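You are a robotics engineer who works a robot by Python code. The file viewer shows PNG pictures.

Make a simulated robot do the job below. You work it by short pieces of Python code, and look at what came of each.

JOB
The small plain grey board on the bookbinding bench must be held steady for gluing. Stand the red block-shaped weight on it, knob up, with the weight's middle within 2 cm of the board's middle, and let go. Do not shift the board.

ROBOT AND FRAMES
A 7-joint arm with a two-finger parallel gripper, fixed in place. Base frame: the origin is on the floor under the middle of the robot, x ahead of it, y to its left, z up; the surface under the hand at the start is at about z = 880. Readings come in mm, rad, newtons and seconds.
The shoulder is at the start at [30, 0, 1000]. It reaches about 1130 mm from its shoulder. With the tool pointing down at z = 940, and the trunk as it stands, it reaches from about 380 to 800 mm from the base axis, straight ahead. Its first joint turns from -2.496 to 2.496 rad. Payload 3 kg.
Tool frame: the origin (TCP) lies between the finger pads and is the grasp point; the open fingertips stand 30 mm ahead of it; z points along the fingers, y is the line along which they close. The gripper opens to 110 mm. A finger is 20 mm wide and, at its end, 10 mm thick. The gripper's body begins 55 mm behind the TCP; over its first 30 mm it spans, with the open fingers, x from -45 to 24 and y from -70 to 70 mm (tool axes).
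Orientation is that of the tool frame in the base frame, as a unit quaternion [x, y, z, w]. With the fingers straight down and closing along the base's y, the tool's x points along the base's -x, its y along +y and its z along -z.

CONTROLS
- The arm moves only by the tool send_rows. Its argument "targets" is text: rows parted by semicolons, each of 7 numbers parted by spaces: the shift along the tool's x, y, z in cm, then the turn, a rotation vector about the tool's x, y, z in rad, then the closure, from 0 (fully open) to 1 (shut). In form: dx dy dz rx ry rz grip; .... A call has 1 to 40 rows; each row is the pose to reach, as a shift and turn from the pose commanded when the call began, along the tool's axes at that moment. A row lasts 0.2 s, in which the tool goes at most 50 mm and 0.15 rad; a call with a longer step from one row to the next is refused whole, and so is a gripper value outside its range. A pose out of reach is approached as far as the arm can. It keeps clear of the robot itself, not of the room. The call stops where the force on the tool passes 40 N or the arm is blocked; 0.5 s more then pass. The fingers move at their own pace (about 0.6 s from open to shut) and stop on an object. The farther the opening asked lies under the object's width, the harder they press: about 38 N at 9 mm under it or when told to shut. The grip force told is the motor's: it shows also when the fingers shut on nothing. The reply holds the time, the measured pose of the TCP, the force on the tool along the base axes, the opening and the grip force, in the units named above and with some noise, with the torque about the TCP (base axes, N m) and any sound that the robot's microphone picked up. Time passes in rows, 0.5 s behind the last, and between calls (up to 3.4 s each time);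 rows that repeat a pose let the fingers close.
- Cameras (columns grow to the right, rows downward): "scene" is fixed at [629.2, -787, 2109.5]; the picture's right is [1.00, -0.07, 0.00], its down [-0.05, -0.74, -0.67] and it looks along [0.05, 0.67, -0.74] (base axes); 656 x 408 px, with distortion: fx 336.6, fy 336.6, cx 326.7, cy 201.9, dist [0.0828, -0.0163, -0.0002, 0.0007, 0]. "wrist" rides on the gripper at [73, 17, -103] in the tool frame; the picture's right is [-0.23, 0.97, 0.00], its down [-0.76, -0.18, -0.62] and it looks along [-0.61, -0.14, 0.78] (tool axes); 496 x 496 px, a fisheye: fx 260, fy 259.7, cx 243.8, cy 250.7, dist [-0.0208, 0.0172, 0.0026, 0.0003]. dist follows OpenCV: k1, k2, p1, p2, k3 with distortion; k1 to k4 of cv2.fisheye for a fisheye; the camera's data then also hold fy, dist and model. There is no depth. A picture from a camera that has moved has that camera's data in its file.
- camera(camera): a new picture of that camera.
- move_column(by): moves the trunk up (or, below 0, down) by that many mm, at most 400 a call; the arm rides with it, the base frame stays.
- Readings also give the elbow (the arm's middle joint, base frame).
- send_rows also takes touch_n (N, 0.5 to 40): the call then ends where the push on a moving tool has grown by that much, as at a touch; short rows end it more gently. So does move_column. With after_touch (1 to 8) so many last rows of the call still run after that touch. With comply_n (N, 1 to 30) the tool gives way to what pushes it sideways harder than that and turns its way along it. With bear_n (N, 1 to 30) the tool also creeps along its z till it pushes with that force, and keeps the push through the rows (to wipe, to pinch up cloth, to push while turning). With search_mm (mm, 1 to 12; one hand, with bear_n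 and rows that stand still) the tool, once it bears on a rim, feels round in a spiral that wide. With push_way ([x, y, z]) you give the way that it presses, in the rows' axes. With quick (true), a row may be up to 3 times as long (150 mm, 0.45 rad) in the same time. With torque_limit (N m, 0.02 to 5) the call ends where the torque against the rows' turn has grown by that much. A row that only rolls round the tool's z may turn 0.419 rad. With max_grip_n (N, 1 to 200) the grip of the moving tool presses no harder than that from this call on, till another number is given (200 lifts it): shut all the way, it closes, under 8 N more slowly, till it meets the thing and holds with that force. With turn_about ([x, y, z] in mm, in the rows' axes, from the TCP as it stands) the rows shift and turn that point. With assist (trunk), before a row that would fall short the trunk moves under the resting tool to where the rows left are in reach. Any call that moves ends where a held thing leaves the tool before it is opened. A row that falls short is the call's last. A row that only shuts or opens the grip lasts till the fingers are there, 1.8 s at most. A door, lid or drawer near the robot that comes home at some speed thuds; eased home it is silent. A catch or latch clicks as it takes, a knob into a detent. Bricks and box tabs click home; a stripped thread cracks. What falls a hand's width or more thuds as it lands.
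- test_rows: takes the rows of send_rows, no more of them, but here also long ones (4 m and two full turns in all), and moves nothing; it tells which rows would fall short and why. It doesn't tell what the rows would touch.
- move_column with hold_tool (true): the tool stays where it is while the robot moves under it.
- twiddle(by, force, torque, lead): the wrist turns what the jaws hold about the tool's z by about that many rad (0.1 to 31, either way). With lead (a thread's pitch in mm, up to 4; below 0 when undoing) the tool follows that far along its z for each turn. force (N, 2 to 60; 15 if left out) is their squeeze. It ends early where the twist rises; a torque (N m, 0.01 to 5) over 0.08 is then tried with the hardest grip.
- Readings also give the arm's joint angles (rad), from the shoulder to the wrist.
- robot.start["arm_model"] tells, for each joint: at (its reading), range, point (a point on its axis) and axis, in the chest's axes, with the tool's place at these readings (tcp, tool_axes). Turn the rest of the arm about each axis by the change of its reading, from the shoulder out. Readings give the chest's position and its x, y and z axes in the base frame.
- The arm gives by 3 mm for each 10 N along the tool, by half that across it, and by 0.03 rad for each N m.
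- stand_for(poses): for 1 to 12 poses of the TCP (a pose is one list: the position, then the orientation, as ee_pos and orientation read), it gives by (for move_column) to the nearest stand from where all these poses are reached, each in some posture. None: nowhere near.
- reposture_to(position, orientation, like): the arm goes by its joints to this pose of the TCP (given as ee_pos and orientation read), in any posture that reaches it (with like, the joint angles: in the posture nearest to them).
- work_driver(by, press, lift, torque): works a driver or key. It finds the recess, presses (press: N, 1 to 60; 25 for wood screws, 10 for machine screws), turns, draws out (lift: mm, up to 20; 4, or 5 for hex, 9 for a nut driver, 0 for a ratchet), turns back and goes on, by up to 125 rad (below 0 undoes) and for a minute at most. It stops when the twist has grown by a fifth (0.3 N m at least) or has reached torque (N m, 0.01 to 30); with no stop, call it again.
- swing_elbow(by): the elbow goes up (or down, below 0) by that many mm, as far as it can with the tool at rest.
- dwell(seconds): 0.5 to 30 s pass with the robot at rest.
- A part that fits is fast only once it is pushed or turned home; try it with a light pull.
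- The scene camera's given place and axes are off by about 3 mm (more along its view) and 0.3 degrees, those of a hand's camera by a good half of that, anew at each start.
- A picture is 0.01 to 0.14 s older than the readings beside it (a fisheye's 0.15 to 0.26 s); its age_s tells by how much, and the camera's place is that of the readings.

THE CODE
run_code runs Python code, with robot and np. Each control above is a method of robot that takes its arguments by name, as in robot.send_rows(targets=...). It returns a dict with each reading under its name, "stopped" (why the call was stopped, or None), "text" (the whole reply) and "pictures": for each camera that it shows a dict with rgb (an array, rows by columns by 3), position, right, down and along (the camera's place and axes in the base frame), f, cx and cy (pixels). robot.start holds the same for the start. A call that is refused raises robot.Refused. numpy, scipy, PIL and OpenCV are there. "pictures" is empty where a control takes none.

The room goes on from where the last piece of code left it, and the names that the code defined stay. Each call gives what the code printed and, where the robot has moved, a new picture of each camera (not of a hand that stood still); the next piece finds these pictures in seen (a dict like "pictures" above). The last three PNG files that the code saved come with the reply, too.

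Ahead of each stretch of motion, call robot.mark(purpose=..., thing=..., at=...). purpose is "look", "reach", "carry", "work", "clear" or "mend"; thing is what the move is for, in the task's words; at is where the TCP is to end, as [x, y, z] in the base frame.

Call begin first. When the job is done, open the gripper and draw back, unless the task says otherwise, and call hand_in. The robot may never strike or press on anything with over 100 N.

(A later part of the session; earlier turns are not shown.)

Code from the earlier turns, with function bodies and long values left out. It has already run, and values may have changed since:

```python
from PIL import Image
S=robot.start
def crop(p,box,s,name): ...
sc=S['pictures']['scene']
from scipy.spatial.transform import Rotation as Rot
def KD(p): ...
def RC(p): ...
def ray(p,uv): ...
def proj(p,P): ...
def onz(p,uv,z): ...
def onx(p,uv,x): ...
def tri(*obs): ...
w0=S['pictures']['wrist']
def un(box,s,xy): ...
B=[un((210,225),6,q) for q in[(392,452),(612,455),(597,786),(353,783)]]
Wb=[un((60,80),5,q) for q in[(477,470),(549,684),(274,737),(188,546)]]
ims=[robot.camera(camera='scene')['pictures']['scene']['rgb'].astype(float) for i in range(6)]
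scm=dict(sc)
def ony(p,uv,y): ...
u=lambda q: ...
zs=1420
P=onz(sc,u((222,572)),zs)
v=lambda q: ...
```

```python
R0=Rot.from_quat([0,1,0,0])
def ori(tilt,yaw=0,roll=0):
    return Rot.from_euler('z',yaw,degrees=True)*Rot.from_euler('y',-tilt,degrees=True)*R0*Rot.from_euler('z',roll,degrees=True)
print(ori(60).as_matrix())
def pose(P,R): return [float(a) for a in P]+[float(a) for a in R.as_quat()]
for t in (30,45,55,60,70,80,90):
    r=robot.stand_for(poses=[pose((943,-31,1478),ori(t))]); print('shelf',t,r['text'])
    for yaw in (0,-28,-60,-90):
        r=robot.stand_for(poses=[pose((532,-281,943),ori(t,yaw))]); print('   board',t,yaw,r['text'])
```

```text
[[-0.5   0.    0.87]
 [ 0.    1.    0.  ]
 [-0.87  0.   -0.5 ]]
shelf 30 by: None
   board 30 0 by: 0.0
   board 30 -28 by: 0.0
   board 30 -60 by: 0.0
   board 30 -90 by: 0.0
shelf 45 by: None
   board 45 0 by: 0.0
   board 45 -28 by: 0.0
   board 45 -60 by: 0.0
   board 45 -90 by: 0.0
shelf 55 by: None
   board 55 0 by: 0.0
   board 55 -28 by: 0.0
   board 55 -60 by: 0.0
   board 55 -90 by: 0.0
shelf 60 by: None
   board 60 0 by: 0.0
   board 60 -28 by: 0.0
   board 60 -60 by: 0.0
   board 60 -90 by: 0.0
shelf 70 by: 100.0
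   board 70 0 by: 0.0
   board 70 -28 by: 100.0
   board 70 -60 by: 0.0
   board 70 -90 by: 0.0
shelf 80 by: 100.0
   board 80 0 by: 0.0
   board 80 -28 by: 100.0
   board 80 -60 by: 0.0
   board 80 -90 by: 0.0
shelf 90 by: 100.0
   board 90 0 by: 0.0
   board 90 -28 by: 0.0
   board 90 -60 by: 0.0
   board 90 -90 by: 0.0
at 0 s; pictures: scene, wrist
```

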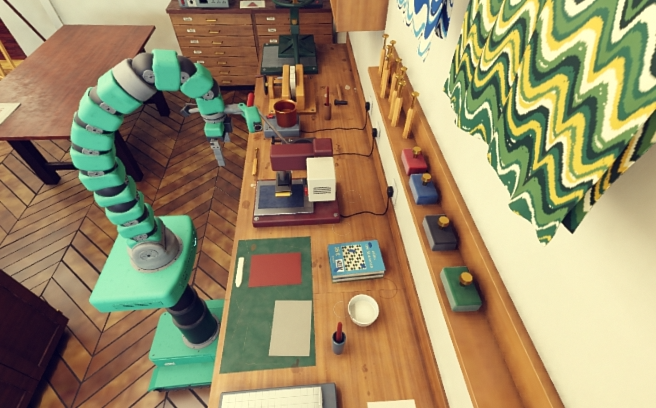

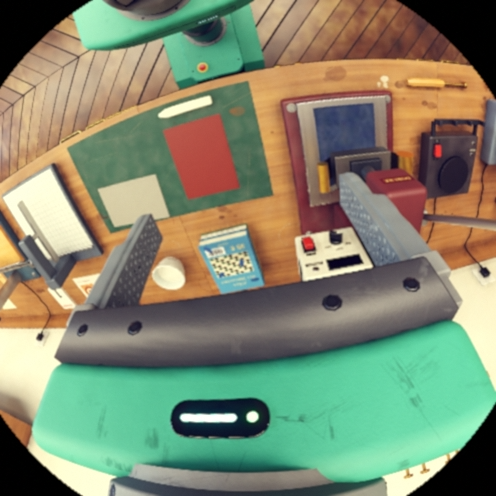

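```python
from scipy.optimize import least_squares
AM=S['arm_model']; RNG=np.array(AM['range'])
def fk(q,cz):
    R=Rot.from_euler('z',-q[0]).as_matrix(); p=np.array([30.3,-0.6,cz+1.4-2.0]); pts=[p.copy()]
    def ry(a): c,s=np.cos(a),np.sin(a); return np.array([[c,0,s],[0,1,0],[-s,0,c]])
    def rx(a): c,s=np.cos(a),np.sin(a); return np.array([[1,0,0],[0,c,-s],[0,s,c]])
    def rz(a): c,s=np.cos(a),np.sin(a); return np.array([[c,-s,0],[s,c,0],[0,0,1]])
    for M,L in [(ry(q[1]),72)]*3+[(rx(q[2]),72)]*2+[(ry(q[3]),72)]*4+[(rz(q[4]),63)]+[(ry(q[5]),72)]*2+[(ry(q[5]),60),(rz(q[6]),135)]:
        R=R@M; p=p+R[:,2]*L; pts.append(p.copy())
    return p,R,np.array(pts)
p,R,pts=fk(AM['at'],1084.5);print(p,R)
def ik(P,Rt,cz,q0,w=1e-2):
    Rm=Rt.as_matrix(); q0=np.clip(q0,RNG[:,0]+1e-4,RNG[:,1]-1e-4)
    def f(q):
        p,R,_=fk(q,cz); return np.r_[p-P,300*Rot.from_matrix(R@Rm.T).as_rotvec(),w*(q-q0)]
    r=least_squares(f,q0,bounds=(RNG[:,0],RNG[:,1])); return r.x,np.linalg.norm(r.fun[:6])
q0=np.array(AM['at'])
for t in (55,60,62,65,68,70,75,80):
  for z in (1440,1478,1510):
    q,e=ik(np.array([943,-31,z]),ori(t),1084.5+110,[0,.2,0,.2,0,.2,0]);print('shelf',t,z,q,round(e,1))
for t in (60,65,70,75):
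  for dz in (110,0,-100,-200,-300,-375):
    q,e=ik(np.array([532,-281,943]),ori(t,-29.2),1084.5+dz,[0.5,.0,0,.5,0,-.2,0]);print('board',t,dz,q,round(e,1))
```

```text
[ 357.04   95.53 1423.46] [[-1.  0.  0.]
 [ 0.  1.  0.]
 [-0.  0. -1.]]
shelf 55 1440 [ 0.04  0.42  0.   -0.07  0.04  0.39 -0.04] 16.9
shelf 55 1478 [ 0.04  0.41  0.   -0.07  0.04  0.4  -0.04] 30.8
shelf 55 1510 [ 0.04  0.4   0.   -0.07  0.04  0.4  -0.04] 43.3
shelf 60 1440 [ 0.04  0.43  0.   -0.07  0.04  0.36 -0.04] 2.7
shelf 60 1478 [ 0.04  0.41  0.   -0.07  0.04  0.37 -0.04] 16.4
shelf 60 1510 [ 0.04  0.4   0.   -0.07  0.04  0.37 -0.04] 28.9
shelf 62 1440 [ 0.03  0.39  0.01 -0.01  0.05  0.31 -0.06] 0.0
shelf 62 1478 [ 0.04  0.41  0.   -0.07  0.04  0.36 -0.04] 10.9
shelf 62 1510 [ 0.04  0.4   0.   -0.07  0.04  0.36 -0.04] 23.3
shelf 65 1440 [ 0.03  0.36  0.01  0.05  0.06  0.24 -0.07] 0.0
shelf 65 1478 [ 0.04  0.42  0.   -0.07  0.05  0.34 -0.05] 2.7
shelf 65 1510 [ 0.04  0.4   0.   -0.07  0.05  0.35 -0.04] 15.0
shelf 68 1440 [ 0.03  0.34  0.01  0.09  0.07  0.19 -0.09] 0.0
shelf 68 1478 [ 0.03  0.37  0.01  0.02  0.06  0.26 -0.07] 0.0
shelf 68 1510 [ 0.04  0.41  0.   -0.06  0.05  0.33 -0.05] 7.0
shelf 70 1440 [ 0.03  0.34  0.01  0.11  0.09  0.16 -0.11] 0.0
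shelf 70 1478 [ 0.03  0.35  0.01  0.05  0.07  0.22 -0.08] 0.0
shelf 70 1510 [ 0.04  0.41  0.   -0.06  0.05  0.32 -0.05] 1.8
shelf 75 1440 [ 0.02  0.32  0.02  0.15  0.16  0.09 -0.18] 0.0
shelf 75 1478 [ 0.03  0.33  0.01  0.11  0.11  0.14 -0.12] 0.0
shelf 75 1510 [ 0.03  0.35  0.01  0.05  0.08  0.19 -0.09] 0.0
shelf 80 1440 [-0.13  0.31  0.12  0.17  0.4   0.04 -0.55] 0.0
shelf 80 1478 [ 0.05  0.32 -0.    0.15  0.22  0.07 -0.21] 0.0
shelf 80 1510 [ 0.04  0.32  0.    0.11  0.14  0.12 -0.14] 0.0
board 60 110 [ 0.51  0.35  0.    0.61 -0.   -0.47 -0.  ] 0.0
board 60 0 [ 0.51  0.24 -0.    0.64  0.   -0.4   0.  ] 0.0
board 60 -100 [ 0.51  0.15 -0.    0.64 -0.   -0.3   0.  ] 0.0
board 60 -200 [ 0.51  0.07  0.    0.62  0.   -0.19 -0.  ] 0.0
board 60 -300 [ 0.51  0.01  0.    0.57  0.   -0.07 -0.  ] 0.0
board 60 -375 [ 0.51 -0.01  0.    0.52 -0.    0.01  0.  ] 0.0
board 65 110 [ 0.51  0.37 -0.    0.61  0.   -0.52  0.  ] 0.0
board 65 0 [ 0.51  0.26  0.    0.65 -0.   -0.45 -0.  ] 4.7
board 65 -100 [ 0.51  0.16  0.    0.65 -0.   -0.34 -0.  ] 9.3
board 65 -200 [ 0.51  0.07 -0.    0.64 -0.   -0.25  0.  ] 0.0
board 65 -300 [ 0.51  0.01  0.    0.59  0.   -0.13 -0.  ] 0.0
board 65 -375 [ 0.51 -0.01  0.    0.54  0.   -0.04 -0.  ] 0.0
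board 70 110 [ 0.51  0.39 -0.    0.62  0.   -0.57  0.  ] 0.0
board 70 0 [ 0.51  0.28  0.    0.65 -0.   -0.49 -0.  ] 12.1
board 70 -100 [ 0.51  0.17  0.    0.65 -0.   -0.38 -0.  ] 21.0
board 70 -200 [ 0.51  0.08  0.    0.65 -0.   -0.3  -0.  ] 5.3
board 70 -300 [ 0.51  0.01  0.    0.61  0.   -0.19 -0.  ] 0.0
board 70 -375 [ 0.51 -0.02  0.    0.57  0.   -0.1  -0.  ] 0.0
board 75 110 [ 0.51  0.41 -0.    0.61  0.   -0.62  0.  ] 0.0
board 75 0 [ 0.51  0.3   0.    0.65 -0.   -0.55 -0.  ] 16.9
board 75 -100 [ 0.51  0.19  0.    0.65 -0.   -0.43 -0.  ] 31.1
board 75 -200 [ 0.51  0.09  0.    0.65 -0.   -0.33  0.  ] 18.4
board 75 -300 [ 0.51  0.02 -0.    0.63 -0.   -0.25  0.  ] 0.0
board 75 -375 [ 0.51 -0.02  0.    0.59  0.   -0.16 -0.  ] 0.0
at 0 s; pictures: none, as the robot has not moved
```

```python
from scipy.spatial.transform import Slerp
CZ=1084.5+110
TILT=68
Rg=ori(TILT,-2); zt=Rg.as_matrix()[:,2]
K=np.array([943,-31,1479.]); G=K-12*zt; PRE=G-120*zt
print(G,PRE)
for d in [(0,0,0),(-3,0,12),(-8,0,20),(-30,0,28),(6,0,6),(4,0,18)]:
    print(d,ik(G+d,Rg,CZ,[0,.2,0,.2,0,.2,0]))
def ease(n):
    t=np.arange(1,n+1)/n
    v=np.minimum(1,np.minimum((t-.5/n),(1-t+.5/n))/0.22); s=np.cumsum(v); return s/s[-1]
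def line(P0,Ra,P1,Rb,n):
    sl=Slerp([0,1],Rot.concatenate([Ra,Rb]))
    return [(np.array(P0)+(np.array(P1)-P0)*s,sl(min(s,1))) for s in ease(n)]
P0=np.array(S['ee_pos'])+[0,0,110]
path=line(P0,Rot.from_quat(S['orientation']),PRE,Rg,14)
q=q0.copy()
for P,R in path:
    q,e=ik(P,R,CZ,q,w=1);print(P,q,round(e,1))
print('press head',tri((sc,un((230,90),6,(246,398))),(w0,(770/2,410/2))))
print('lever', [ony(sc,un((230,90),6,(125,20)),y) for y in (350,400,450)])
```

```text
[ 931.88  -30.61 1483.5 ] [ 820.69  -26.73 1528.45]
(0, 0, 0) (array([ 0.01,  0.34,  0.01,  0.06, -0.01,  0.23, -0.  ]), np.float64(1.3161549569566025e-07))
(-3, 0, 12) (array([ 0.01,  0.34,  0.01,  0.05, -0.01,  0.25, -0.  ]), np.float64(1.6073678226193773e-07))
(-8, 0, 20) (array([ 0.01,  0.34,  0.01,  0.05, -0.01,  0.25, -0.  ]), np.float64(1.5267183666938898e-07))
(-30, 0, 28) (array([ 0.02,  0.29,  0.01,  0.11, -0.01,  0.21, -0.  ]), np.float64(5.897325639130619e-08))
(6, 0, 6) (array([ 0.02,  0.37,  0.01,  0.02, -0.01,  0.27, -0.  ]), np.float64(2.7154787038099957e-07))
(4, 0, 18) (array([ 0.02,  0.38,  0.01, -0.02, -0.  ,  0.29, -0.  ]), np.float64(5.404795092033551e-07))
[ 364.68   94.67 1533.03] [-0.28 -0.   -0.    0.27 -0.01  0.68  0.28] 0.0
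[ 385.32   89.17 1532.82] [-0.27  0.    0.    0.27 -0.03  0.66  0.26] 0.0
[ 419.72   80.02 1532.48] [-0.25  0.01  0.01  0.27 -0.06  0.62  0.24] 0.0
[ 462.1    68.73 1532.05] [-0.23  0.02  0.01  0.27 -0.09  0.57  0.21] 0.0
[ 504.48   57.45 1531.63] [-0.2   0.03  0.02  0.28 -0.12  0.52  0.18] 0.0
[ 546.86   46.17 1531.2 ] [-0.18  0.04  0.03  0.28 -0.14  0.47  0.17] 0.0
[ 589.24   34.89 1530.77] [-0.16  0.06  0.03  0.28 -0.16  0.42  0.15] 0.0
[ 631.62   23.6  1530.35] [-0.14  0.07  0.04  0.29 -0.18  0.36  0.14] 0.0
[ 674.     12.32 1529.92] [-0.12  0.09  0.05  0.28 -0.19  0.31  0.13] 0.0
[ 716.39    1.04 1529.5 ] [-0.1   0.11  0.05  0.28 -0.2   0.26  0.12] 0.0
[ 758.77  -10.24 1529.07] [-0.09  0.14  0.06  0.27 -0.21  0.21  0.11] 0.0
[ 793.17  -19.4  1528.72] [-0.09  0.16  0.07  0.26 -0.22  0.17  0.1 ] 0.0
[ 813.81  -24.9  1528.52] [-0.09  0.18  0.08  0.25 -0.22  0.15  0.09] 0.0
[ 820.69  -26.73 1528.45] [-0.09  0.18  0.08  0.25 -0.22  0.14  0.09] 0.0
press head (array([ 478.02,  272.44, 1232.12]), [0.3, 0.3])
lever [array([ 431.91,  350.  , 1462.52]), array([ 423.23,  400.  , 1434.07]), array([ 414.55,  450.  , 1405.62])]
at 0 s; pictures: none, as the robot has not moved
```

```python
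def rows(Pc,Rc,path,grips):
    if np.isscalar(grips): grips=[grips]*len(path)
    out=[]
    for (P,R),g in zip(path,grips):
        d=Rc.inv().apply(np.array(P)-Pc)/10; r=(Rc.inv()*R).as_rotvec()
        out.append(' '.join('%.4f'%a for a in [*d,*r,g]))
    return '; '.join(out)
robot.mark(purpose='reach',thing='red block-shaped weight',at=[float(a) for a in G])
r=robot.move_column(by=110);print(r['text'])
Pc=np.array(r['ee_pos']);Rc=Rot.from_quat(r['orientation'])
path=line(Pc,Rc,PRE,Rg,14)
T=rows(Pc,Rc,path,list(0.45*ease(14)))
t=robot.test_rows(targets=T);print(t['text'])
```

```text
clock: 1.9
ee_pos: [357.3, 97.2, 1532.6]
orientation: [0.002, 1.0, -0.001, -0.001]
wrist_force: [0.1, 0.2, -0.4]
wrist_torque: [-0.01, 0.01, -0.03]
grip_width: 110.0
grip_force: 0.1
joint angles: [-0.286, -0.003, 0.0, 0.274, 0.0, 0.686, 0.288]
elbow: [130.8, 28.1, 1736.3]
trunk travel left (down, up): [-489.0, 1.0]
chest position: [-0.2, 0.1, 1194.7]
chest axes: [[1.0, 0.0, -0.0003], [0.0, 1.0, 0.0], [0.0003, 0.0, 1.0]]
every row is in reach
at 2 s; pictures: scene, wrist
```

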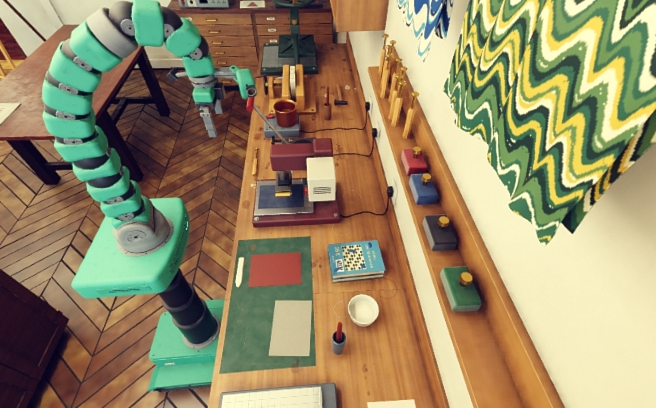

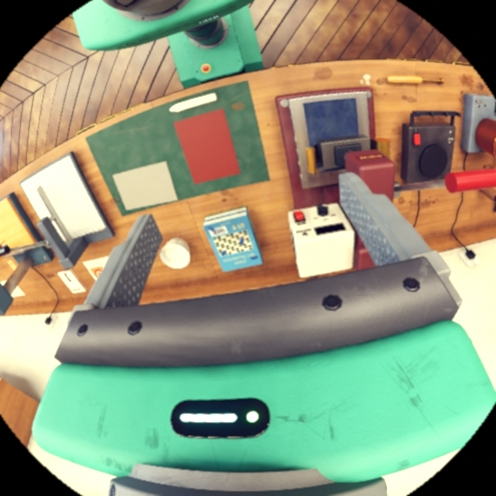

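```python
w1=seen['wrist']; s1=seen['scene']
r=robot.send_rows(targets=T);print(r['text'])
w2=robot.camera(camera='wrist')['pictures']['wrist']; s2=robot.camera(camera='scene')['pictures']['scene']
print(proj(w2,K))
crop(w2,(120,90,360,290),5,'a.png')
crop(s2,(290,50,470,220),6,'b.png')
```

```text
clock: 6.1
ee_pos: [820.2, -27.2, 1531.5]
orientation: [0.013, 0.829, -0.01, 0.56]
wrist_force: [-0.4, 0.3, -0.1]
wrist_torque: [0.0, -0.03, 0.0]
grip_width: 60.0
grip_force: 0.1
joint angles: [-0.084, 0.18, 0.079, 0.244, -0.192, 0.143, 0.063]
elbow: [359.7, -14.5, 1624.6]
joints allow a turn about the tool's z of: [3.142, -3.142]
trunk travel left (down, up): [-489.0, 1.0]
chest position: [-0.0, 0.1, 1194.8]
chest axes: [[1.0, 0.0, -0.0005], [0.0, 1.0, 0.0], [0.0005, 0.0, 1.0]]
[241.95 152.83]
at 6 s; pictures: scene, wrist, a.png, b.png
```

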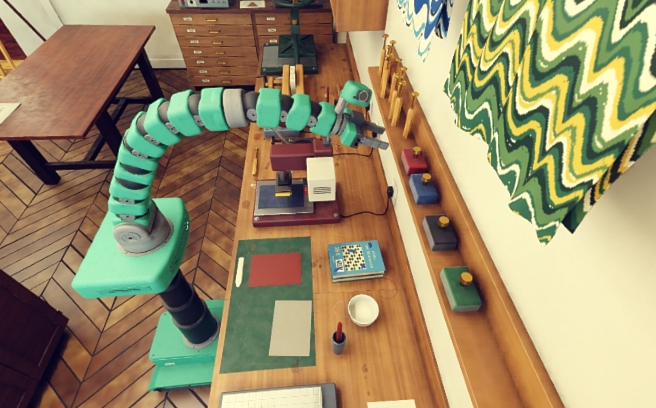

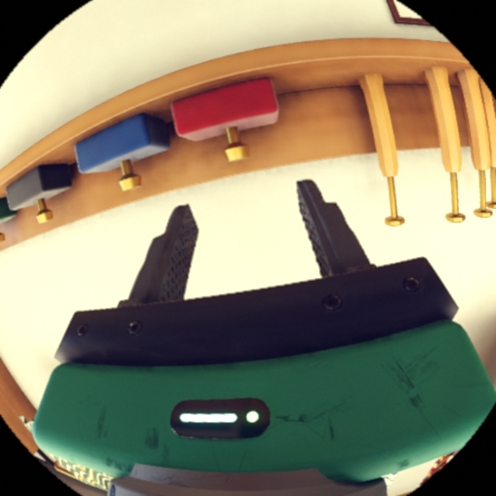

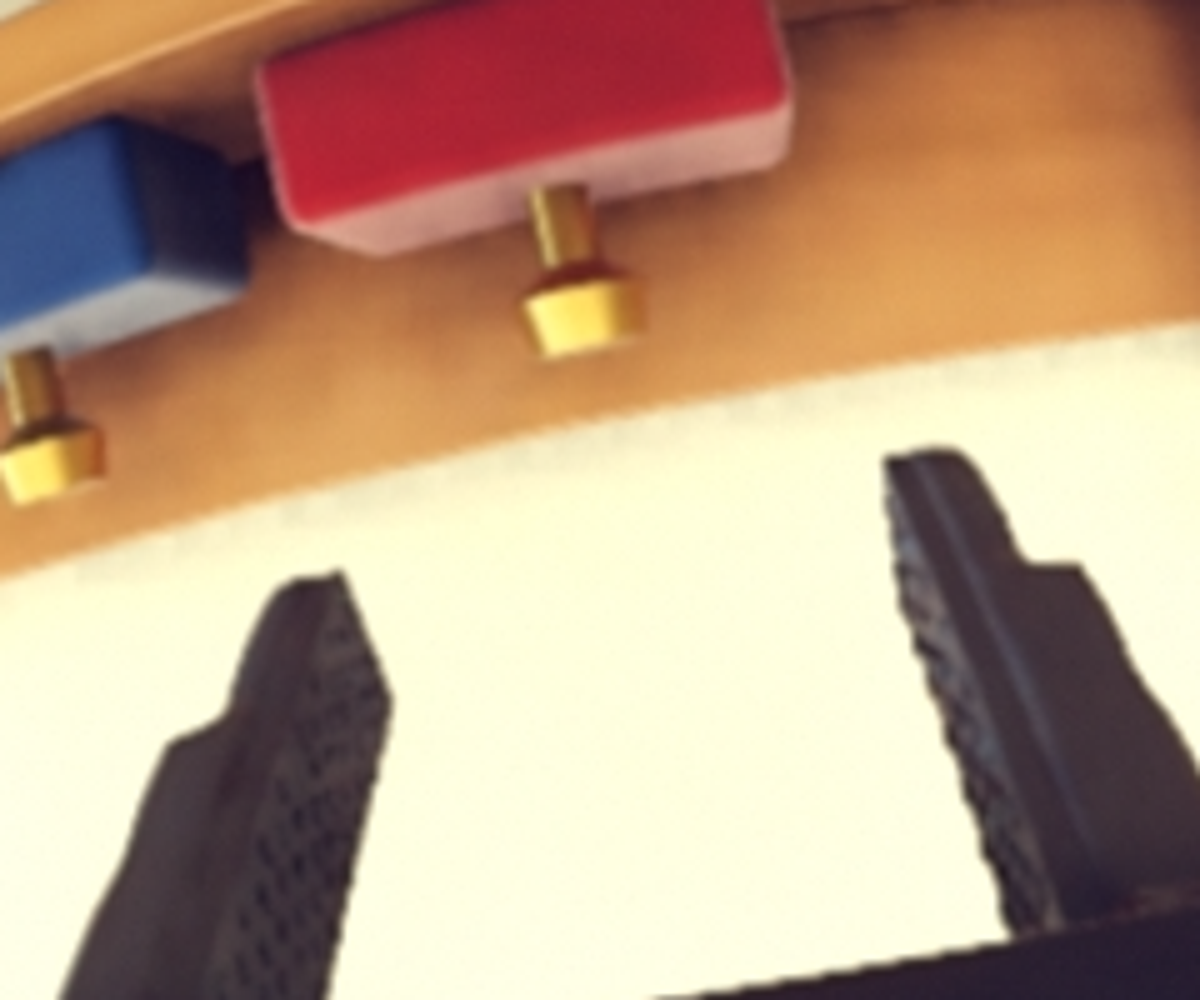

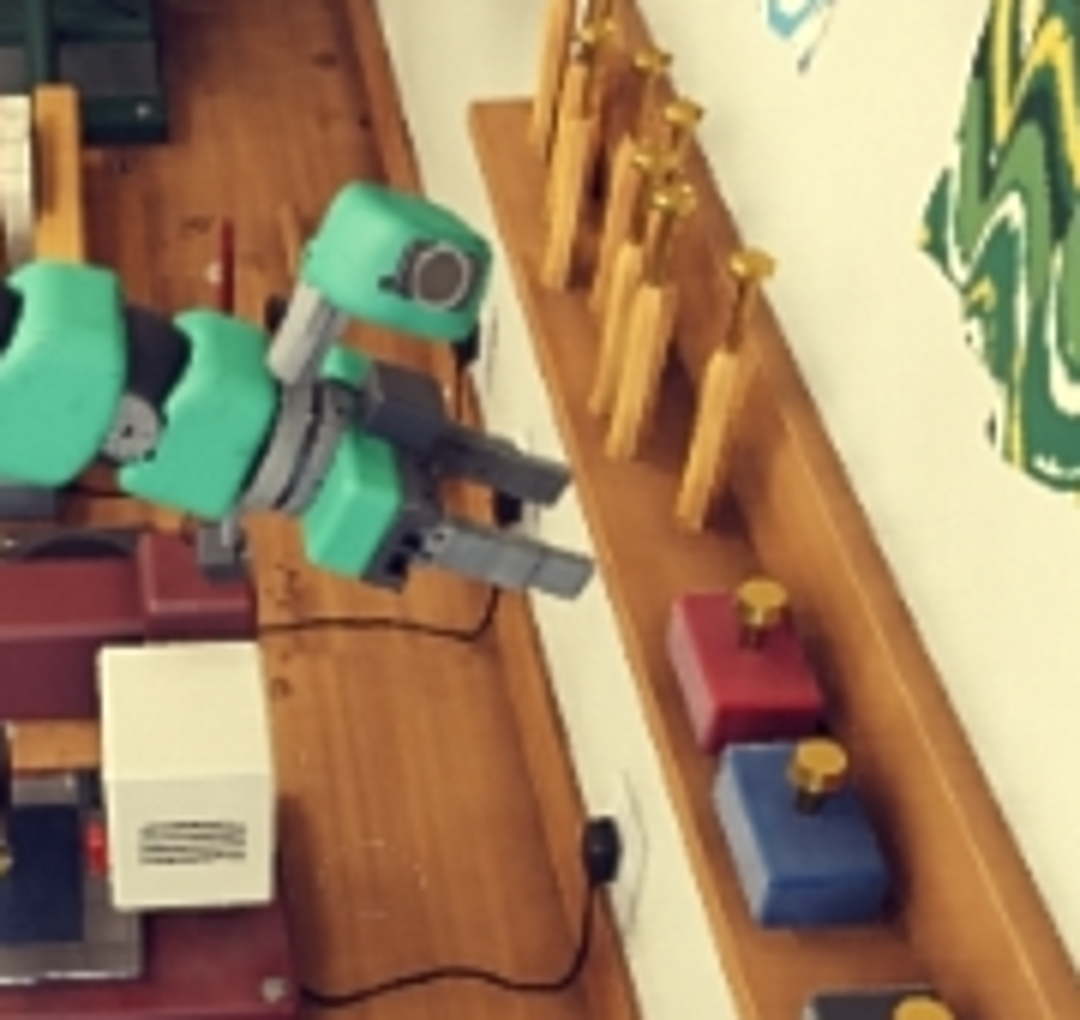

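```python
r2=r
Pm=np.array(r['ee_pos']);Rm=Rot.from_quat(r['orientation'])
wu=lambda q:un((120,90),5,q)
print('knob top',tri((sc,u((352,195))),(w2,wu((590,350)))))
print('stem base',tri((sc,u((325,305))),(w2,wu((557,188)))))
print('top near front',tri((sc,u((246,455))),(w2,wu((297,228)))))
print('top far front',tri((sc,u((158,195))),(w2,wu((792,102)))))
print('bottom near front',tri((sc,u((222,572))),(w2,wu((254,68)))))
print('top near back',tri((sc,u((494,450))),(w2,wu((378,258)))))
print('blue knob',tri((sc,u((488,575))),(w2,wu((58,492)))))
for sy in (-30,30):
  for sx in (10,-10):
    P=Pm+Rm.apply([sx,sy,30]); print(sx,sy,P,(proj(w2,P)-[120,90]+.5)*5,(proj(s2,P)-[290,50]+.5)*6)
for sx in (10,-10):
    P=Pm+Rm.apply([sx,-38,30]); print(sx,P,(proj(s2,P)-[290,50]+.5)*6)
crop(w2,(160,65,290,175),9,'a.png')
crop(s2,(350,110,400,160),20,'b.png')
```

```text
knob top (array([ 942.05,  -34.93, 1486.21]), [2.1, 2.1])
stem base (array([ 942.56,  -33.82, 1454.85]), [3.0, 3.0])
top near front (array([ 915.96,  -76.66, 1453.97]), [2.1, 2.1])
top far front (array([ 917.58,    9.84, 1452.55]), [1.7, 1.7])
bottom near front (array([ 916.04,  -78.25, 1422.27]), [2.4, 2.4])
top near back (array([ 967.18,  -77.84, 1453.42]), [1.6, 1.6])
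blue knob (array([ 939.25, -148.61, 1485.54]), [2.5, 2.5])
10 -30 [ 843.3   -58.01 1511.08] [343.53 579.26] [573.94 598.08]
-10 -30 [ 850.77  -58.22 1529.64] [397.18 715.41] [595.65 565.43]
10 30 [ 845.27    1.95 1510.96] [854.42 470.61] [555.22 519.26]
-10 30 [ 852.73    1.75 1529.52] [877.1  620.61] [575.79 486.75]
10 [ 843.04  -66.01 1511.1 ] [576.57 609.09]
-10 [ 850.5   -66.22 1529.65] [598.43 576.42]
at 6 s; pictures: a.png, b.png
```

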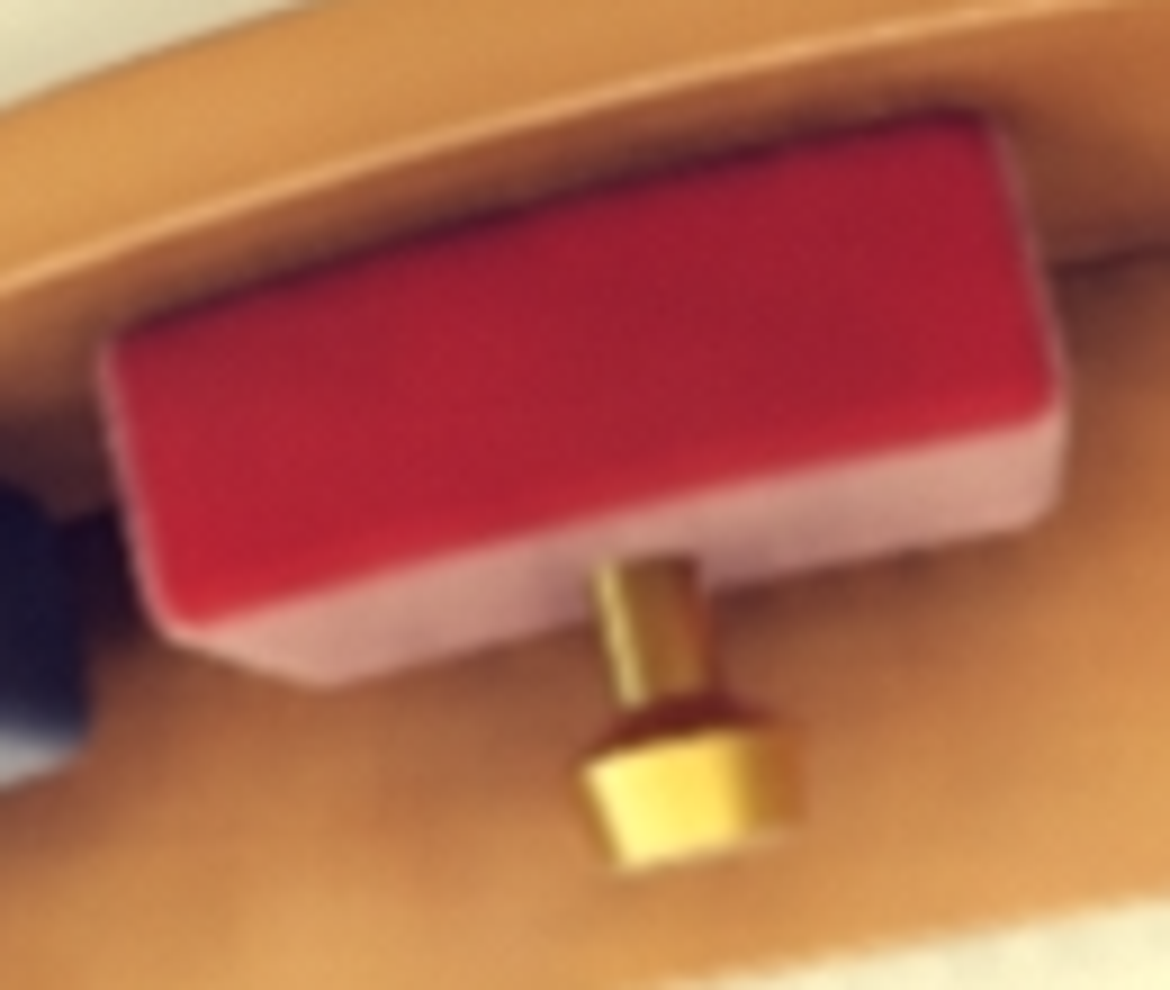

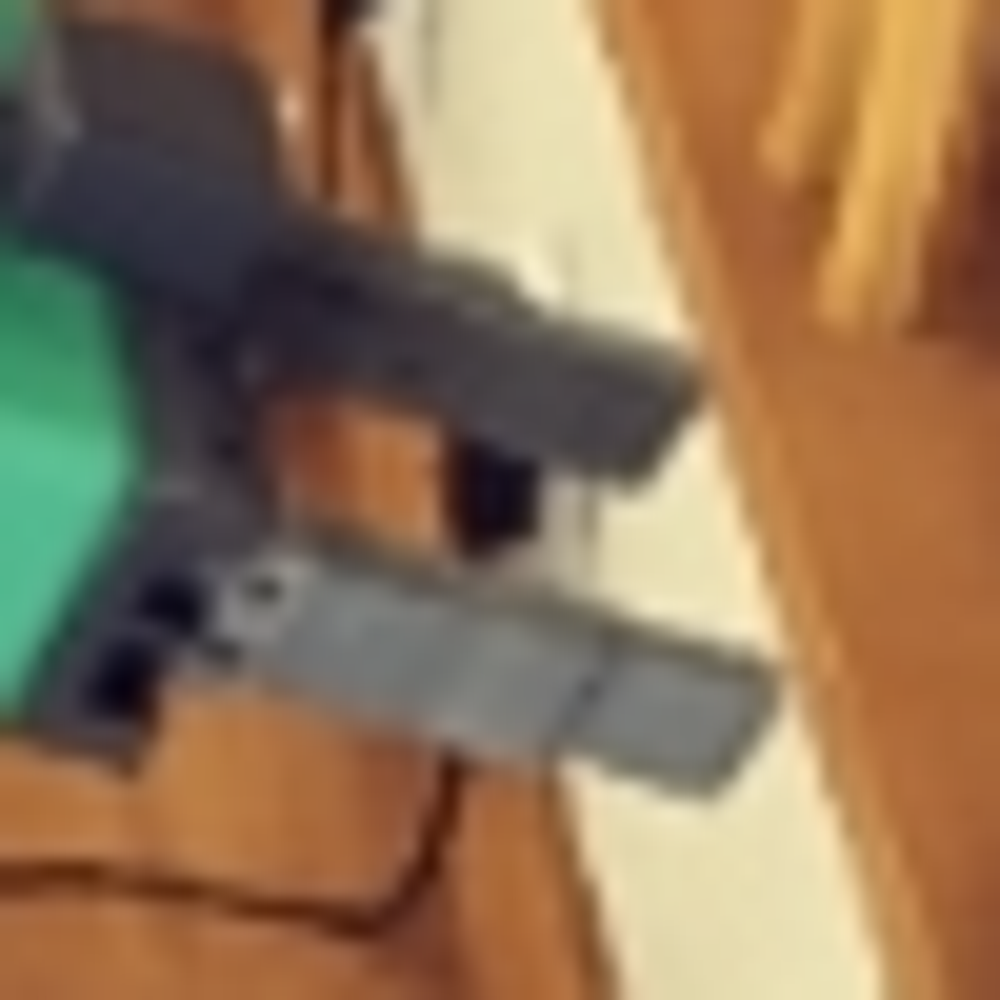

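```python
cs=lambda uv:(uv[0]+0.4,uv[1]+1.7)
def fixw(p,Rt,dt=(-1.0,-1.5,0)):
    p=dict(p); p['position']=np.array(p['position'])+Rt.apply(dt); return p
w2c=fixw(w2,Rm)
for sy in (-31.7,31.7):
  for sx in (10,-10): print((proj(w2c,Pm+Rm.apply([sx,sy,30]))-[120,90]+.5)*5)
v9=lambda q:un((160,65),9,q)
print('knob top',tri((sc,cs(u((352,195)))),(w2c,v9((703,848)))))
print('stem base',tri((sc,cs(u((325,305)))),(w2c,v9((644,566)))))
print('top near front',tri((sc,cs(u((246,455)))),(w2c,wu((297,228)))))
print('top far front',tri((sc,cs(u((158,195)))),(w2c,wu((792,102)))))
print('bottom near front',tri((sc,cs(u((222,572)))),(w2c,wu((254,68)))))
w0c=fixw(w0,R0)
BC=np.array([tri((sc,cs(a)),(w0c,b))[0] for a,b in zip(B,Wb)]);print(BC,BC.mean(0),[tri((sc,cs(a)),(w0c,b))[1] for a,b in zip(B,Wb)])
# housing overlay
Cw=np.array([[-0.23,0.97,0],[-0.76,-0.18,-0.62],[-0.61,-0.14,0.78]]).T
box=[np.array([73,17,-103])+Cw@np.array([a,b,c]) for a in(-13,13) for b in(-13,13) for c in(-26,0)]
print('lowest',min(Rg.apply(b)[2] for b in box))
from PIL import ImageDraw
out=Image.new('RGB',(1500,500))
for i,(p,Pt,Rt) in enumerate([(scm,np.array(S['ee_pos']),R0),(s1,np.array([357.3,97.2,1532.6]),R0),(s2,Pm,Rm)]):
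    c=proj(p,Pt+Rt.apply([73,17,-103])).astype(int); bx=(c[0]-14,c[1]-14,c[0]+11,c[1]+11)
    im=Image.fromarray(p['rgb'].astype(np.uint8)).crop(bx).resize((500,500),Image.BICUBIC); d=ImageDraw.Draw(im)
    for b in box:
        x,y=(proj(p,Pt+Rt.apply(b))-[.4,1.7]-bx[:2]+.5)*20; d.ellipse((x-3,y-3,x+3,y+3),fill='yellow')
    out.paste(im,(500*i,0))
out.save('a.png')
```

```text
[339.16 572.43]
[393.11 709.31]
[881.08 457.64]
[902.19 608.78]
knob top (array([ 943.18,  -37.57, 1484.68]), [0.0, 0.0])
stem base (array([ 943.81,  -36.84, 1453.87]), [0.6, 0.6])
top near front (array([ 917.33,  -79.91, 1452.9 ]), [0.0, 0.0])
top far front (array([ 918.76,    6.98, 1451.29]), [0.7, 0.7])
bottom near front (array([ 917.65,  -81.55, 1420.9 ]), [0.4, 0.4])
[[ 471.05 -180.13  882.43]
 [ 612.11 -191.82  880.42]
 [ 596.35 -390.27  883.63]
 [ 456.23 -378.73  884.56]] [ 533.94 -285.24  882.76] [[2.2, 2.2], [2.0, 2.0], [1.5, 1.5], [2.9, 2.9]]
lowest -51.16024183169796
at 6 s; pictures: a.png
```

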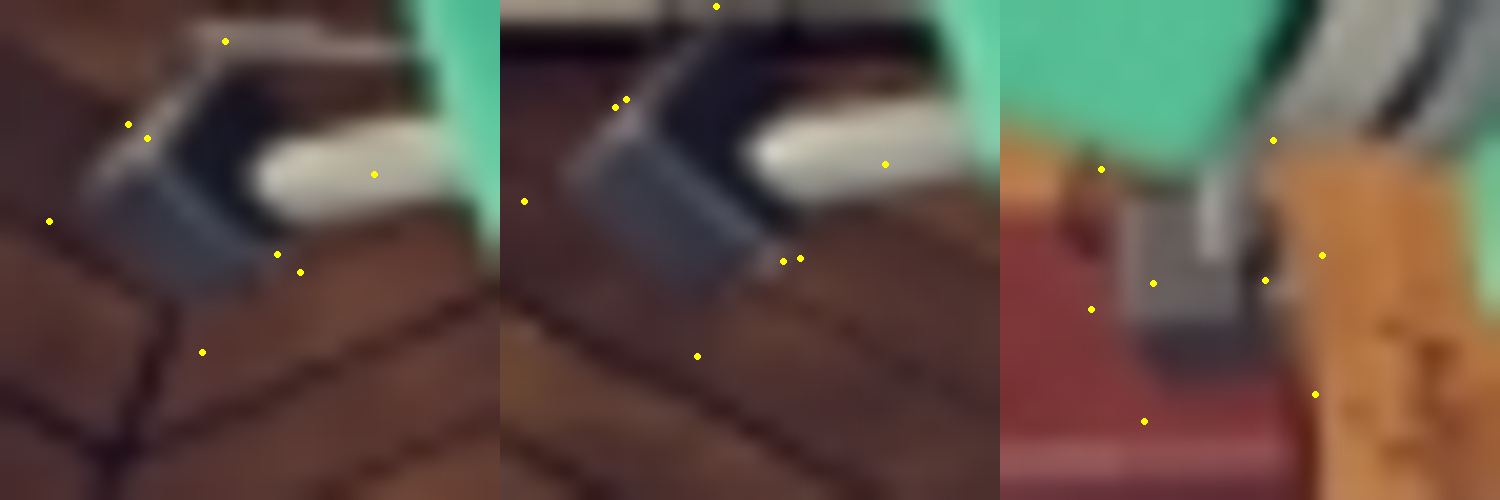

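```python
K=np.array([943.3,-37,1479.]); G=K-12*zt-0.5*Rg.as_matrix()[:,0]
robot.mark(purpose='reach',thing='red block-shaped weight',at=[float(a) for a in G])
path=line(Pm,Rm,G,Rm,7)
T=rows(Pm,Rm,path,list(0.45+0.1*ease(7)))
t=robot.test_rows(targets=T);print(t['text'])
if 'every row is in reach' in t['text']:
    r=robot.send_rows(targets=T);print(G,r['text'])
    Pm=np.array(r['ee_pos']);Rm=Rot.from_quat(r['orientation'])
    w3=robot.camera(camera='wrist')['pictures']['wrist']; s3=robot.camera(camera='scene')['pictures']['scene']
    w3c=fixw(w3,Rm)
    print([(proj(w3c,K+[0,a,b])-[130,90]+.5)*5 for a in(-12,12) for b in(-6,6)])
    crop(w3,(130,90,360,300),5,'a.png')
    crop(s3,(350,90,470,210),8,'b.png')
```

```text
every row is in reach
[ 932.37  -36.62 1483.96] clock: 8.0
ee_pos: [932.5, -34.8, 1483.5]
orientation: [0.016, 0.828, -0.009, 0.561]
wrist_force: [-0.4, 0.1, 0.8]
wrist_torque: [0.01, 0.01, -0.01]
grip_width: 49.9
grip_force: 0.1
joint angles: [-0.148, 0.349, 0.115, 0.042, -0.035, 0.243, -0.086]
elbow: [479.3, -9.1, 1515.7]
joints allow a turn about the tool's z of: [3.142, -3.142]
trunk travel left (down, up): [-489.0, 1.0]
chest position: [0.2, 0.1, 1194.8]
chest axes: [[1.0, 0.0, -0.0006], [0.0, 1.0, 0.0], [0.0006, 0.0, 1.0]]
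[array([439.41, 625.7 ]), array([465.57, 733.37]), array([662.39, 580.29]), array([685.49, 691.91])]
at 8 s; pictures: scene, wrist, a.png, b.png
```

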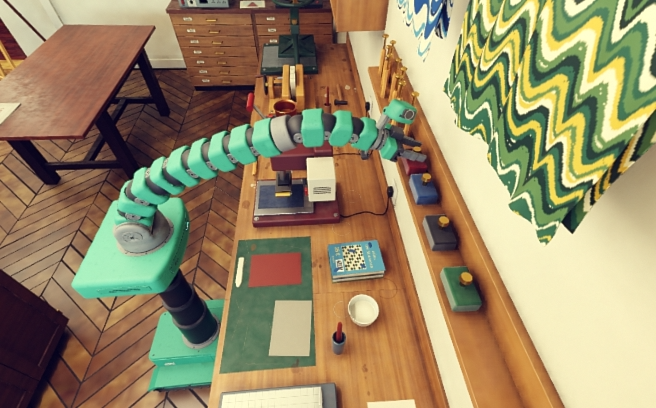

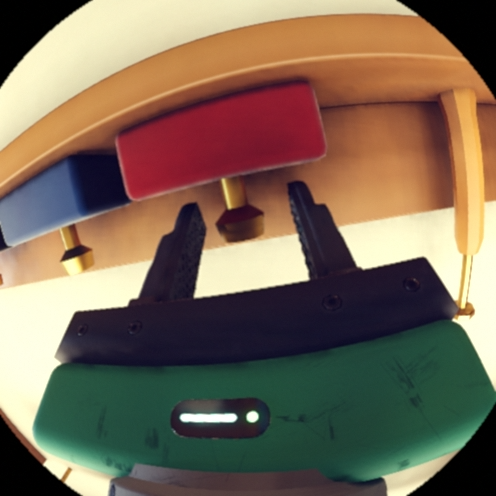

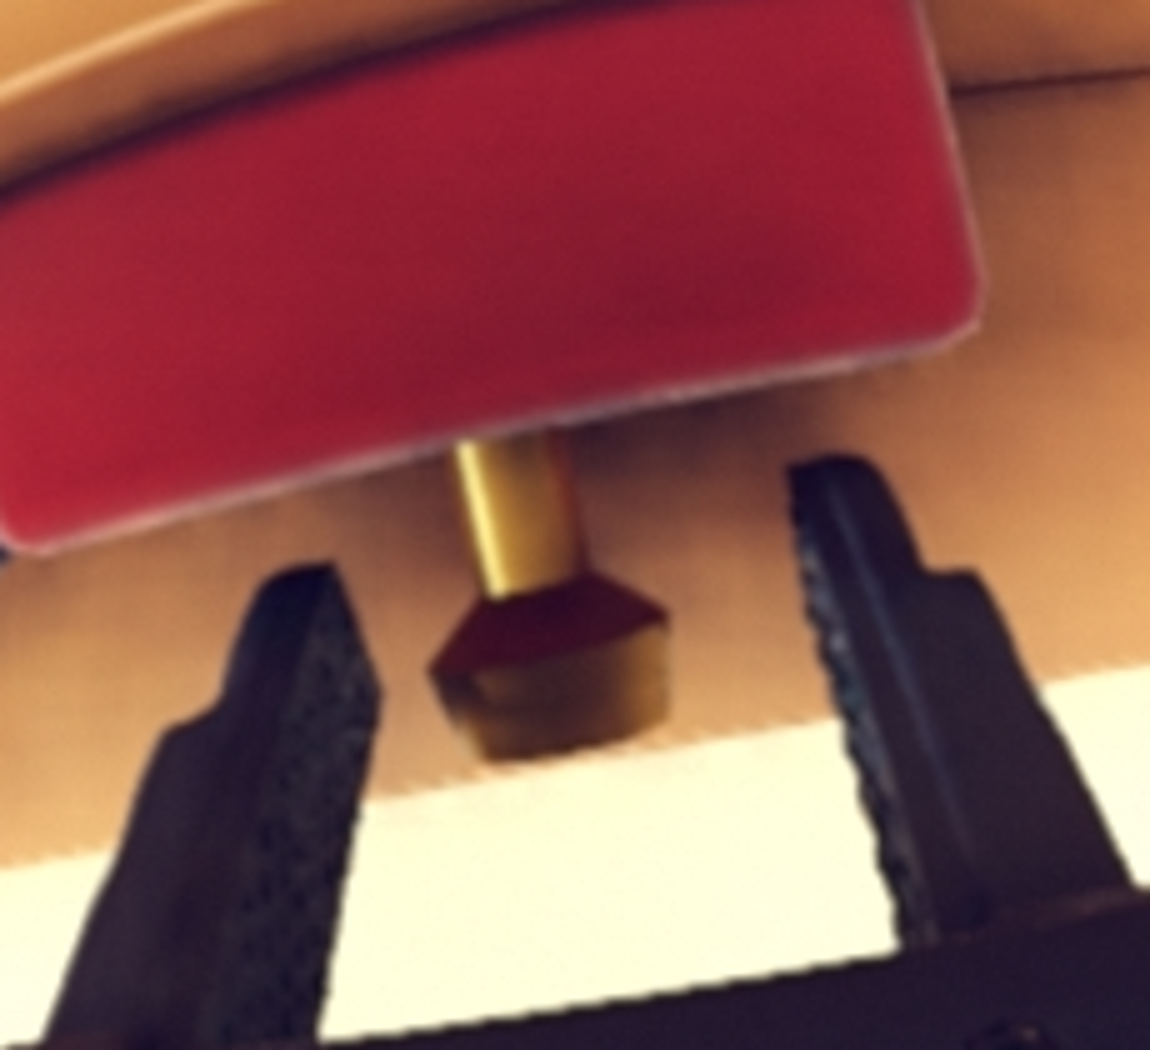

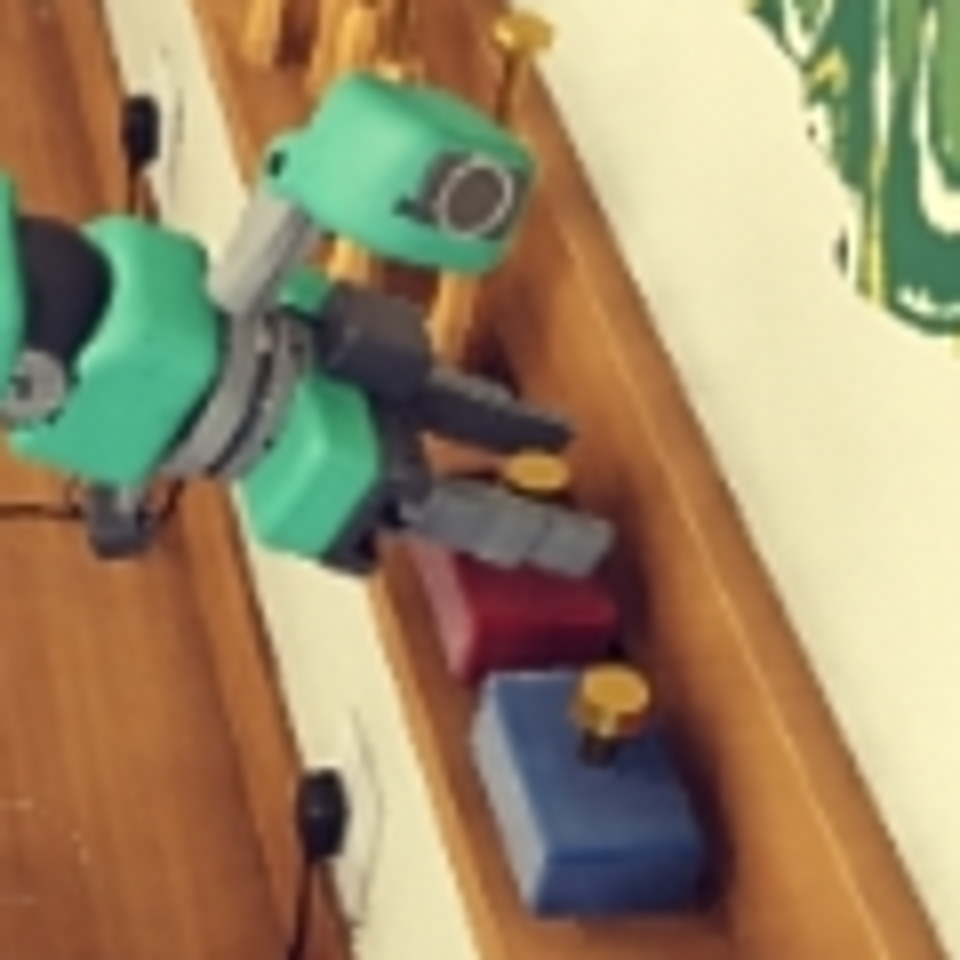

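```python
from scipy.interpolate import BSpline
Kr=onx(w3c,un((130,90),5,(550,643)),943.3);print('rim',Kr,Rm.inv().apply(Kr-Pm))
print(tri((w3c,un((130,90),5,(550,643))),(w2c,v9((688,748)))))
BM=BC.mean(0)
def spline(ctrl,n):
    ctrl=np.array(ctrl,float);k=3;m=len(ctrl)
    kn=np.r_[[0]*k,np.linspace(0,1,m-k+1),[1]*k]
    D=BSpline(kn,ctrl,k)(np.linspace(0,1,600)); L=np.r_[0,np.cumsum(np.linalg.norm(np.diff(D,axis=0),axis=1))]
    s=ease(n); return np.array([np.interp(s*L[-1],L,D[:,i]) for i in range(3)]).T,s
def carry(Ps,Rs,dyaw,n=32,above=25):
    Re=Rot.from_euler('z',dyaw,degrees=True)*Rs
    off=Re.apply([0,0,12]); E=np.array([BM[0]-off[0],BM[1]-off[1],883+62.5+above])
    pts,s=spline([Ps,Ps+[-50,0,12],Ps+[-130,-20,10],(700,-170,1400),(590,-280,1150),E+[18,-10,60],E],n)
    a=np.clip((s-.08)/.8,0,1);a=a*a*(3-2*a)
    return [(p,Rot.from_euler('z',dyaw*b,degrees=True)*Rs) for p,b in zip(pts,a)]
for dy in (-5,-15,-27.4):
    path=carry(Pm+[-3,0,15],Rm,dy)
    path2=path+[(path[-1][0]+[0,0,-30],path[-1][1])]
    print(dy,robot.test_rows(targets=rows(Pm,Rm,path2,.55))['text'])
    q=np.array(r['joint angles'])
    for i,(P,R) in enumerate(path2):
        q,e=ik(P,R,CZ,q,w=1)
        if i%4==0 or e>.5: print(P,q,round(e,1))
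    print(fk(q,CZ)[2].round())
```

```text
rim [ 943.3   -37.83 1477.26] [ 1.75 -2.65 12.44]
(array([ 930.75,  -35.52, 1475.36]), [0.2, 0.2])
-5 every row is in reach
[ 927.32  -34.81 1499.02] [-0.15  0.35  0.11  0.03 -0.04  0.26 -0.08] 0.0
[ 874.5   -39.75 1506.35] [-0.12  0.25  0.11  0.17 -0.14  0.17 -0.02] 0.0
[ 776.87  -88.86 1474.24] [-0.    0.14  0.13  0.34 -0.21  0.05 -0.03] 0.0
[ 708.91 -157.61 1394.01] [ 0.15  0.1   0.21  0.45 -0.32 -0.05 -0.13] 0.0
[ 655.46 -213.4  1294.52] [ 0.35  0.12  0.27  0.53 -0.46 -0.14 -0.23] 0.0
[ 606.79 -257.08 1186.77] [ 0.55  0.18  0.29  0.58 -0.64 -0.24 -0.3 ] 0.0
[ 559.34 -285.06 1073.54] [ 0.72  0.27  0.25  0.6  -0.79 -0.34 -0.34] 0.0
[ 528.82 -286.49  989.57] [ 0.79  0.35  0.2   0.59 -0.84 -0.41 -0.38] 0.0
[ 522.88 -283.88  940.5 ] [ 0.79  0.4   0.18  0.57 -0.85 -0.44 -0.39] 0.0
[[  30.   -1. 1194.]
 [  50.  -20. 1260.]
 [  86.  -57. 1311.]
 [ 134. -104. 1337.]
 [ 171. -160. 1364.]
 [ 197. -222. 1388.]
 [ 229. -285. 1373.]
 [ 257. -327. 1322.]
 [ 272. -337. 1252.]
 [ 268. -309. 1186.]
 [ 265. -285. 1128.]
 [ 292. -267. 1063.]
 [ 343. -262. 1013.]
 [ 398. -269.  991.]
 [ 523. -284.  941.]]
-15 every row is in reach
[ 927.32  -34.81 1499.02] [-0.15  0.35  0.11  0.03 -0.04  0.26 -0.08] 0.0
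[ 874.53  -39.74 1506.35] [-0.12  0.25  0.11  0.17 -0.14  0.17 -0.02] 0.0
[ 776.94  -88.81 1474.29] [ 0.02  0.14  0.11  0.35 -0.2   0.05  0.  ] 0.0
[ 708.99 -157.52 1394.14] [ 0.19  0.1   0.13  0.46 -0.24 -0.06 -0.04] 0.0
[ 655.56 -213.28 1294.72] [ 0.36  0.12  0.13  0.54 -0.27 -0.18 -0.09] 0.0
[ 606.94 -256.7  1186.94] [ 0.51  0.17  0.11  0.6  -0.32 -0.3  -0.12] 0.0
[ 559.61 -283.8  1073.53] [ 0.64  0.26  0.06  0.62 -0.38 -0.42 -0.14] 0.0
[ 529.21 -284.61  989.56] [ 0.71  0.34  0.02  0.62 -0.4  -0.5  -0.17] 0.0
[ 523.28 -281.98  940.5 ] [ 0.72  0.39  0.01  0.61 -0.4  -0.53 -0.18] 0.0
[[  30.   -1. 1194.]
 [  51.  -18. 1261.]
 [  89.  -51. 1312.]
 [ 139.  -95. 1341.]
 [ 188. -138. 1370.]
 [ 237. -182. 1398.]
 [ 290. -229. 1384.]
 [ 328. -262. 1333.]
 [ 337. -270. 1261.]
 [ 314. -249. 1196.]
 [ 293. -231. 1140.]
 [ 306. -222. 1069.]
 [ 350. -229. 1013.]
 [ 403. -245.  991.]
 [ 523. -282.  941.]]
-27.4 every row is in reach
[ 927.32  -34.81 1499.02] [-0.15  0.35  0.11  0.03 -0.04  0.26 -0.08] 0.0
[ 874.58  -39.73 1506.35] [-0.12  0.25  0.11  0.17 -0.14  0.17 -0.02] 0.0
[ 777.04  -88.72 1474.37] [ 0.04  0.14  0.08  0.35 -0.19  0.05  0.04] 0.0
[ 709.11 -157.39 1394.33] [ 0.22  0.1   0.03  0.46 -0.14 -0.07  0.06] 0.0
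[ 655.72 -213.1  1295.01] [ 0.34  0.11 -0.03  0.55 -0.02 -0.19  0.08] 0.0
[ 607.21 -256.23 1187.2 ] [ 0.4   0.16 -0.05  0.6   0.08 -0.32  0.08] 0.0
[ 560.24 -282.34 1073.56] [ 0.46  0.25 -0.04  0.63  0.08 -0.45  0.08] 0.0
[ 530.14 -282.44  989.54] [ 0.5   0.33 -0.05  0.64  0.07 -0.53  0.09] 0.0
[ 524.23 -279.76  940.5 ] [ 0.51  0.38 -0.05  0.62  0.08 -0.56  0.09] 0.0
[[  30.   -1. 1194.]
 [  54.  -14. 1261.]
 [  98.  -38. 1312.]
 [ 155.  -70. 1342.]
 [ 214.  -99. 1371.]
 [ 275. -124. 1400.]
 [ 339. -154. 1385.]
 [ 383. -175. 1332.]
 [ 390. -182. 1261.]
 [ 358. -170. 1198.]
 [ 329. -160. 1142.]
 [ 331. -167. 1071.]
 [ 366. -191. 1013.]
 [ 415. -218.  991.]
 [ 524. -280.  941.]]
at 8 s; pictures: scene, wrist
```

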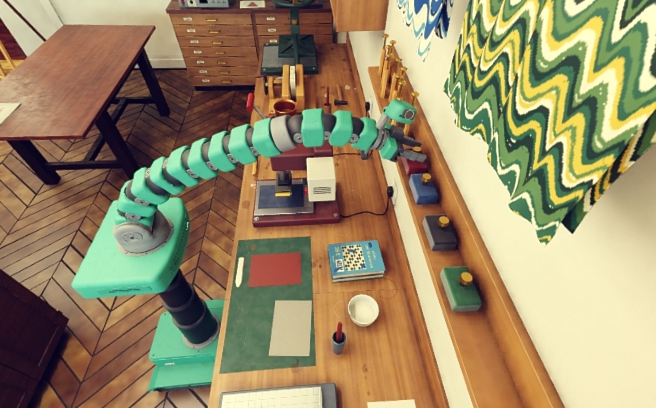

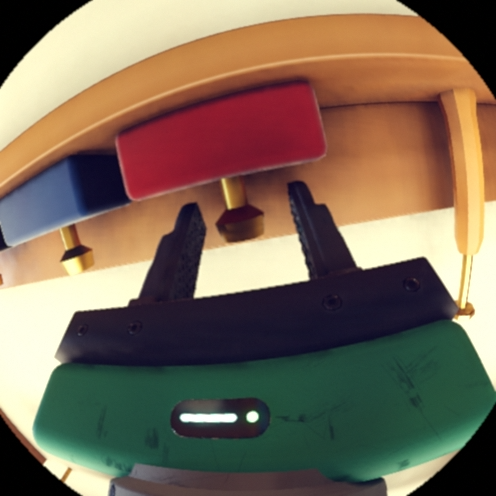

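```python
def overlay(p,pc,pts,box,s,name,off=(0,0)):
    im=Image.fromarray(p['rgb'].astype(np.uint8)).crop(box); im=im.resize((im.width*s,im.height*s),Image.BICUBIC); d=ImageDraw.Draw(im)
    for P in pts:
        x,y=(proj(pc,P)-off-box[:2]+.5)*s; d.ellipse((x-4,y-4,x+4,y+4),fill='cyan')
    im.save(name)
WC=np.array([[917.33,-79.91,1452.9],[918.76,6.98,1452.5],[917.4,-80.5,1420.9],[918.76,6.98,1420.9],[943.3,-37.5,1484.7]])
overlay(w3,w3c,WC,(100,60,360,270),4,'a.png')
overlay(s3,s3,list(WC)+[Pm+Rm.apply([a,b,30]) for a in(-10,10) for b in(-35,26)],(385,125,445,185),16,'b.png',(0.4,1.7))
```

```text
at 8 s; pictures: a.png, b.png
```

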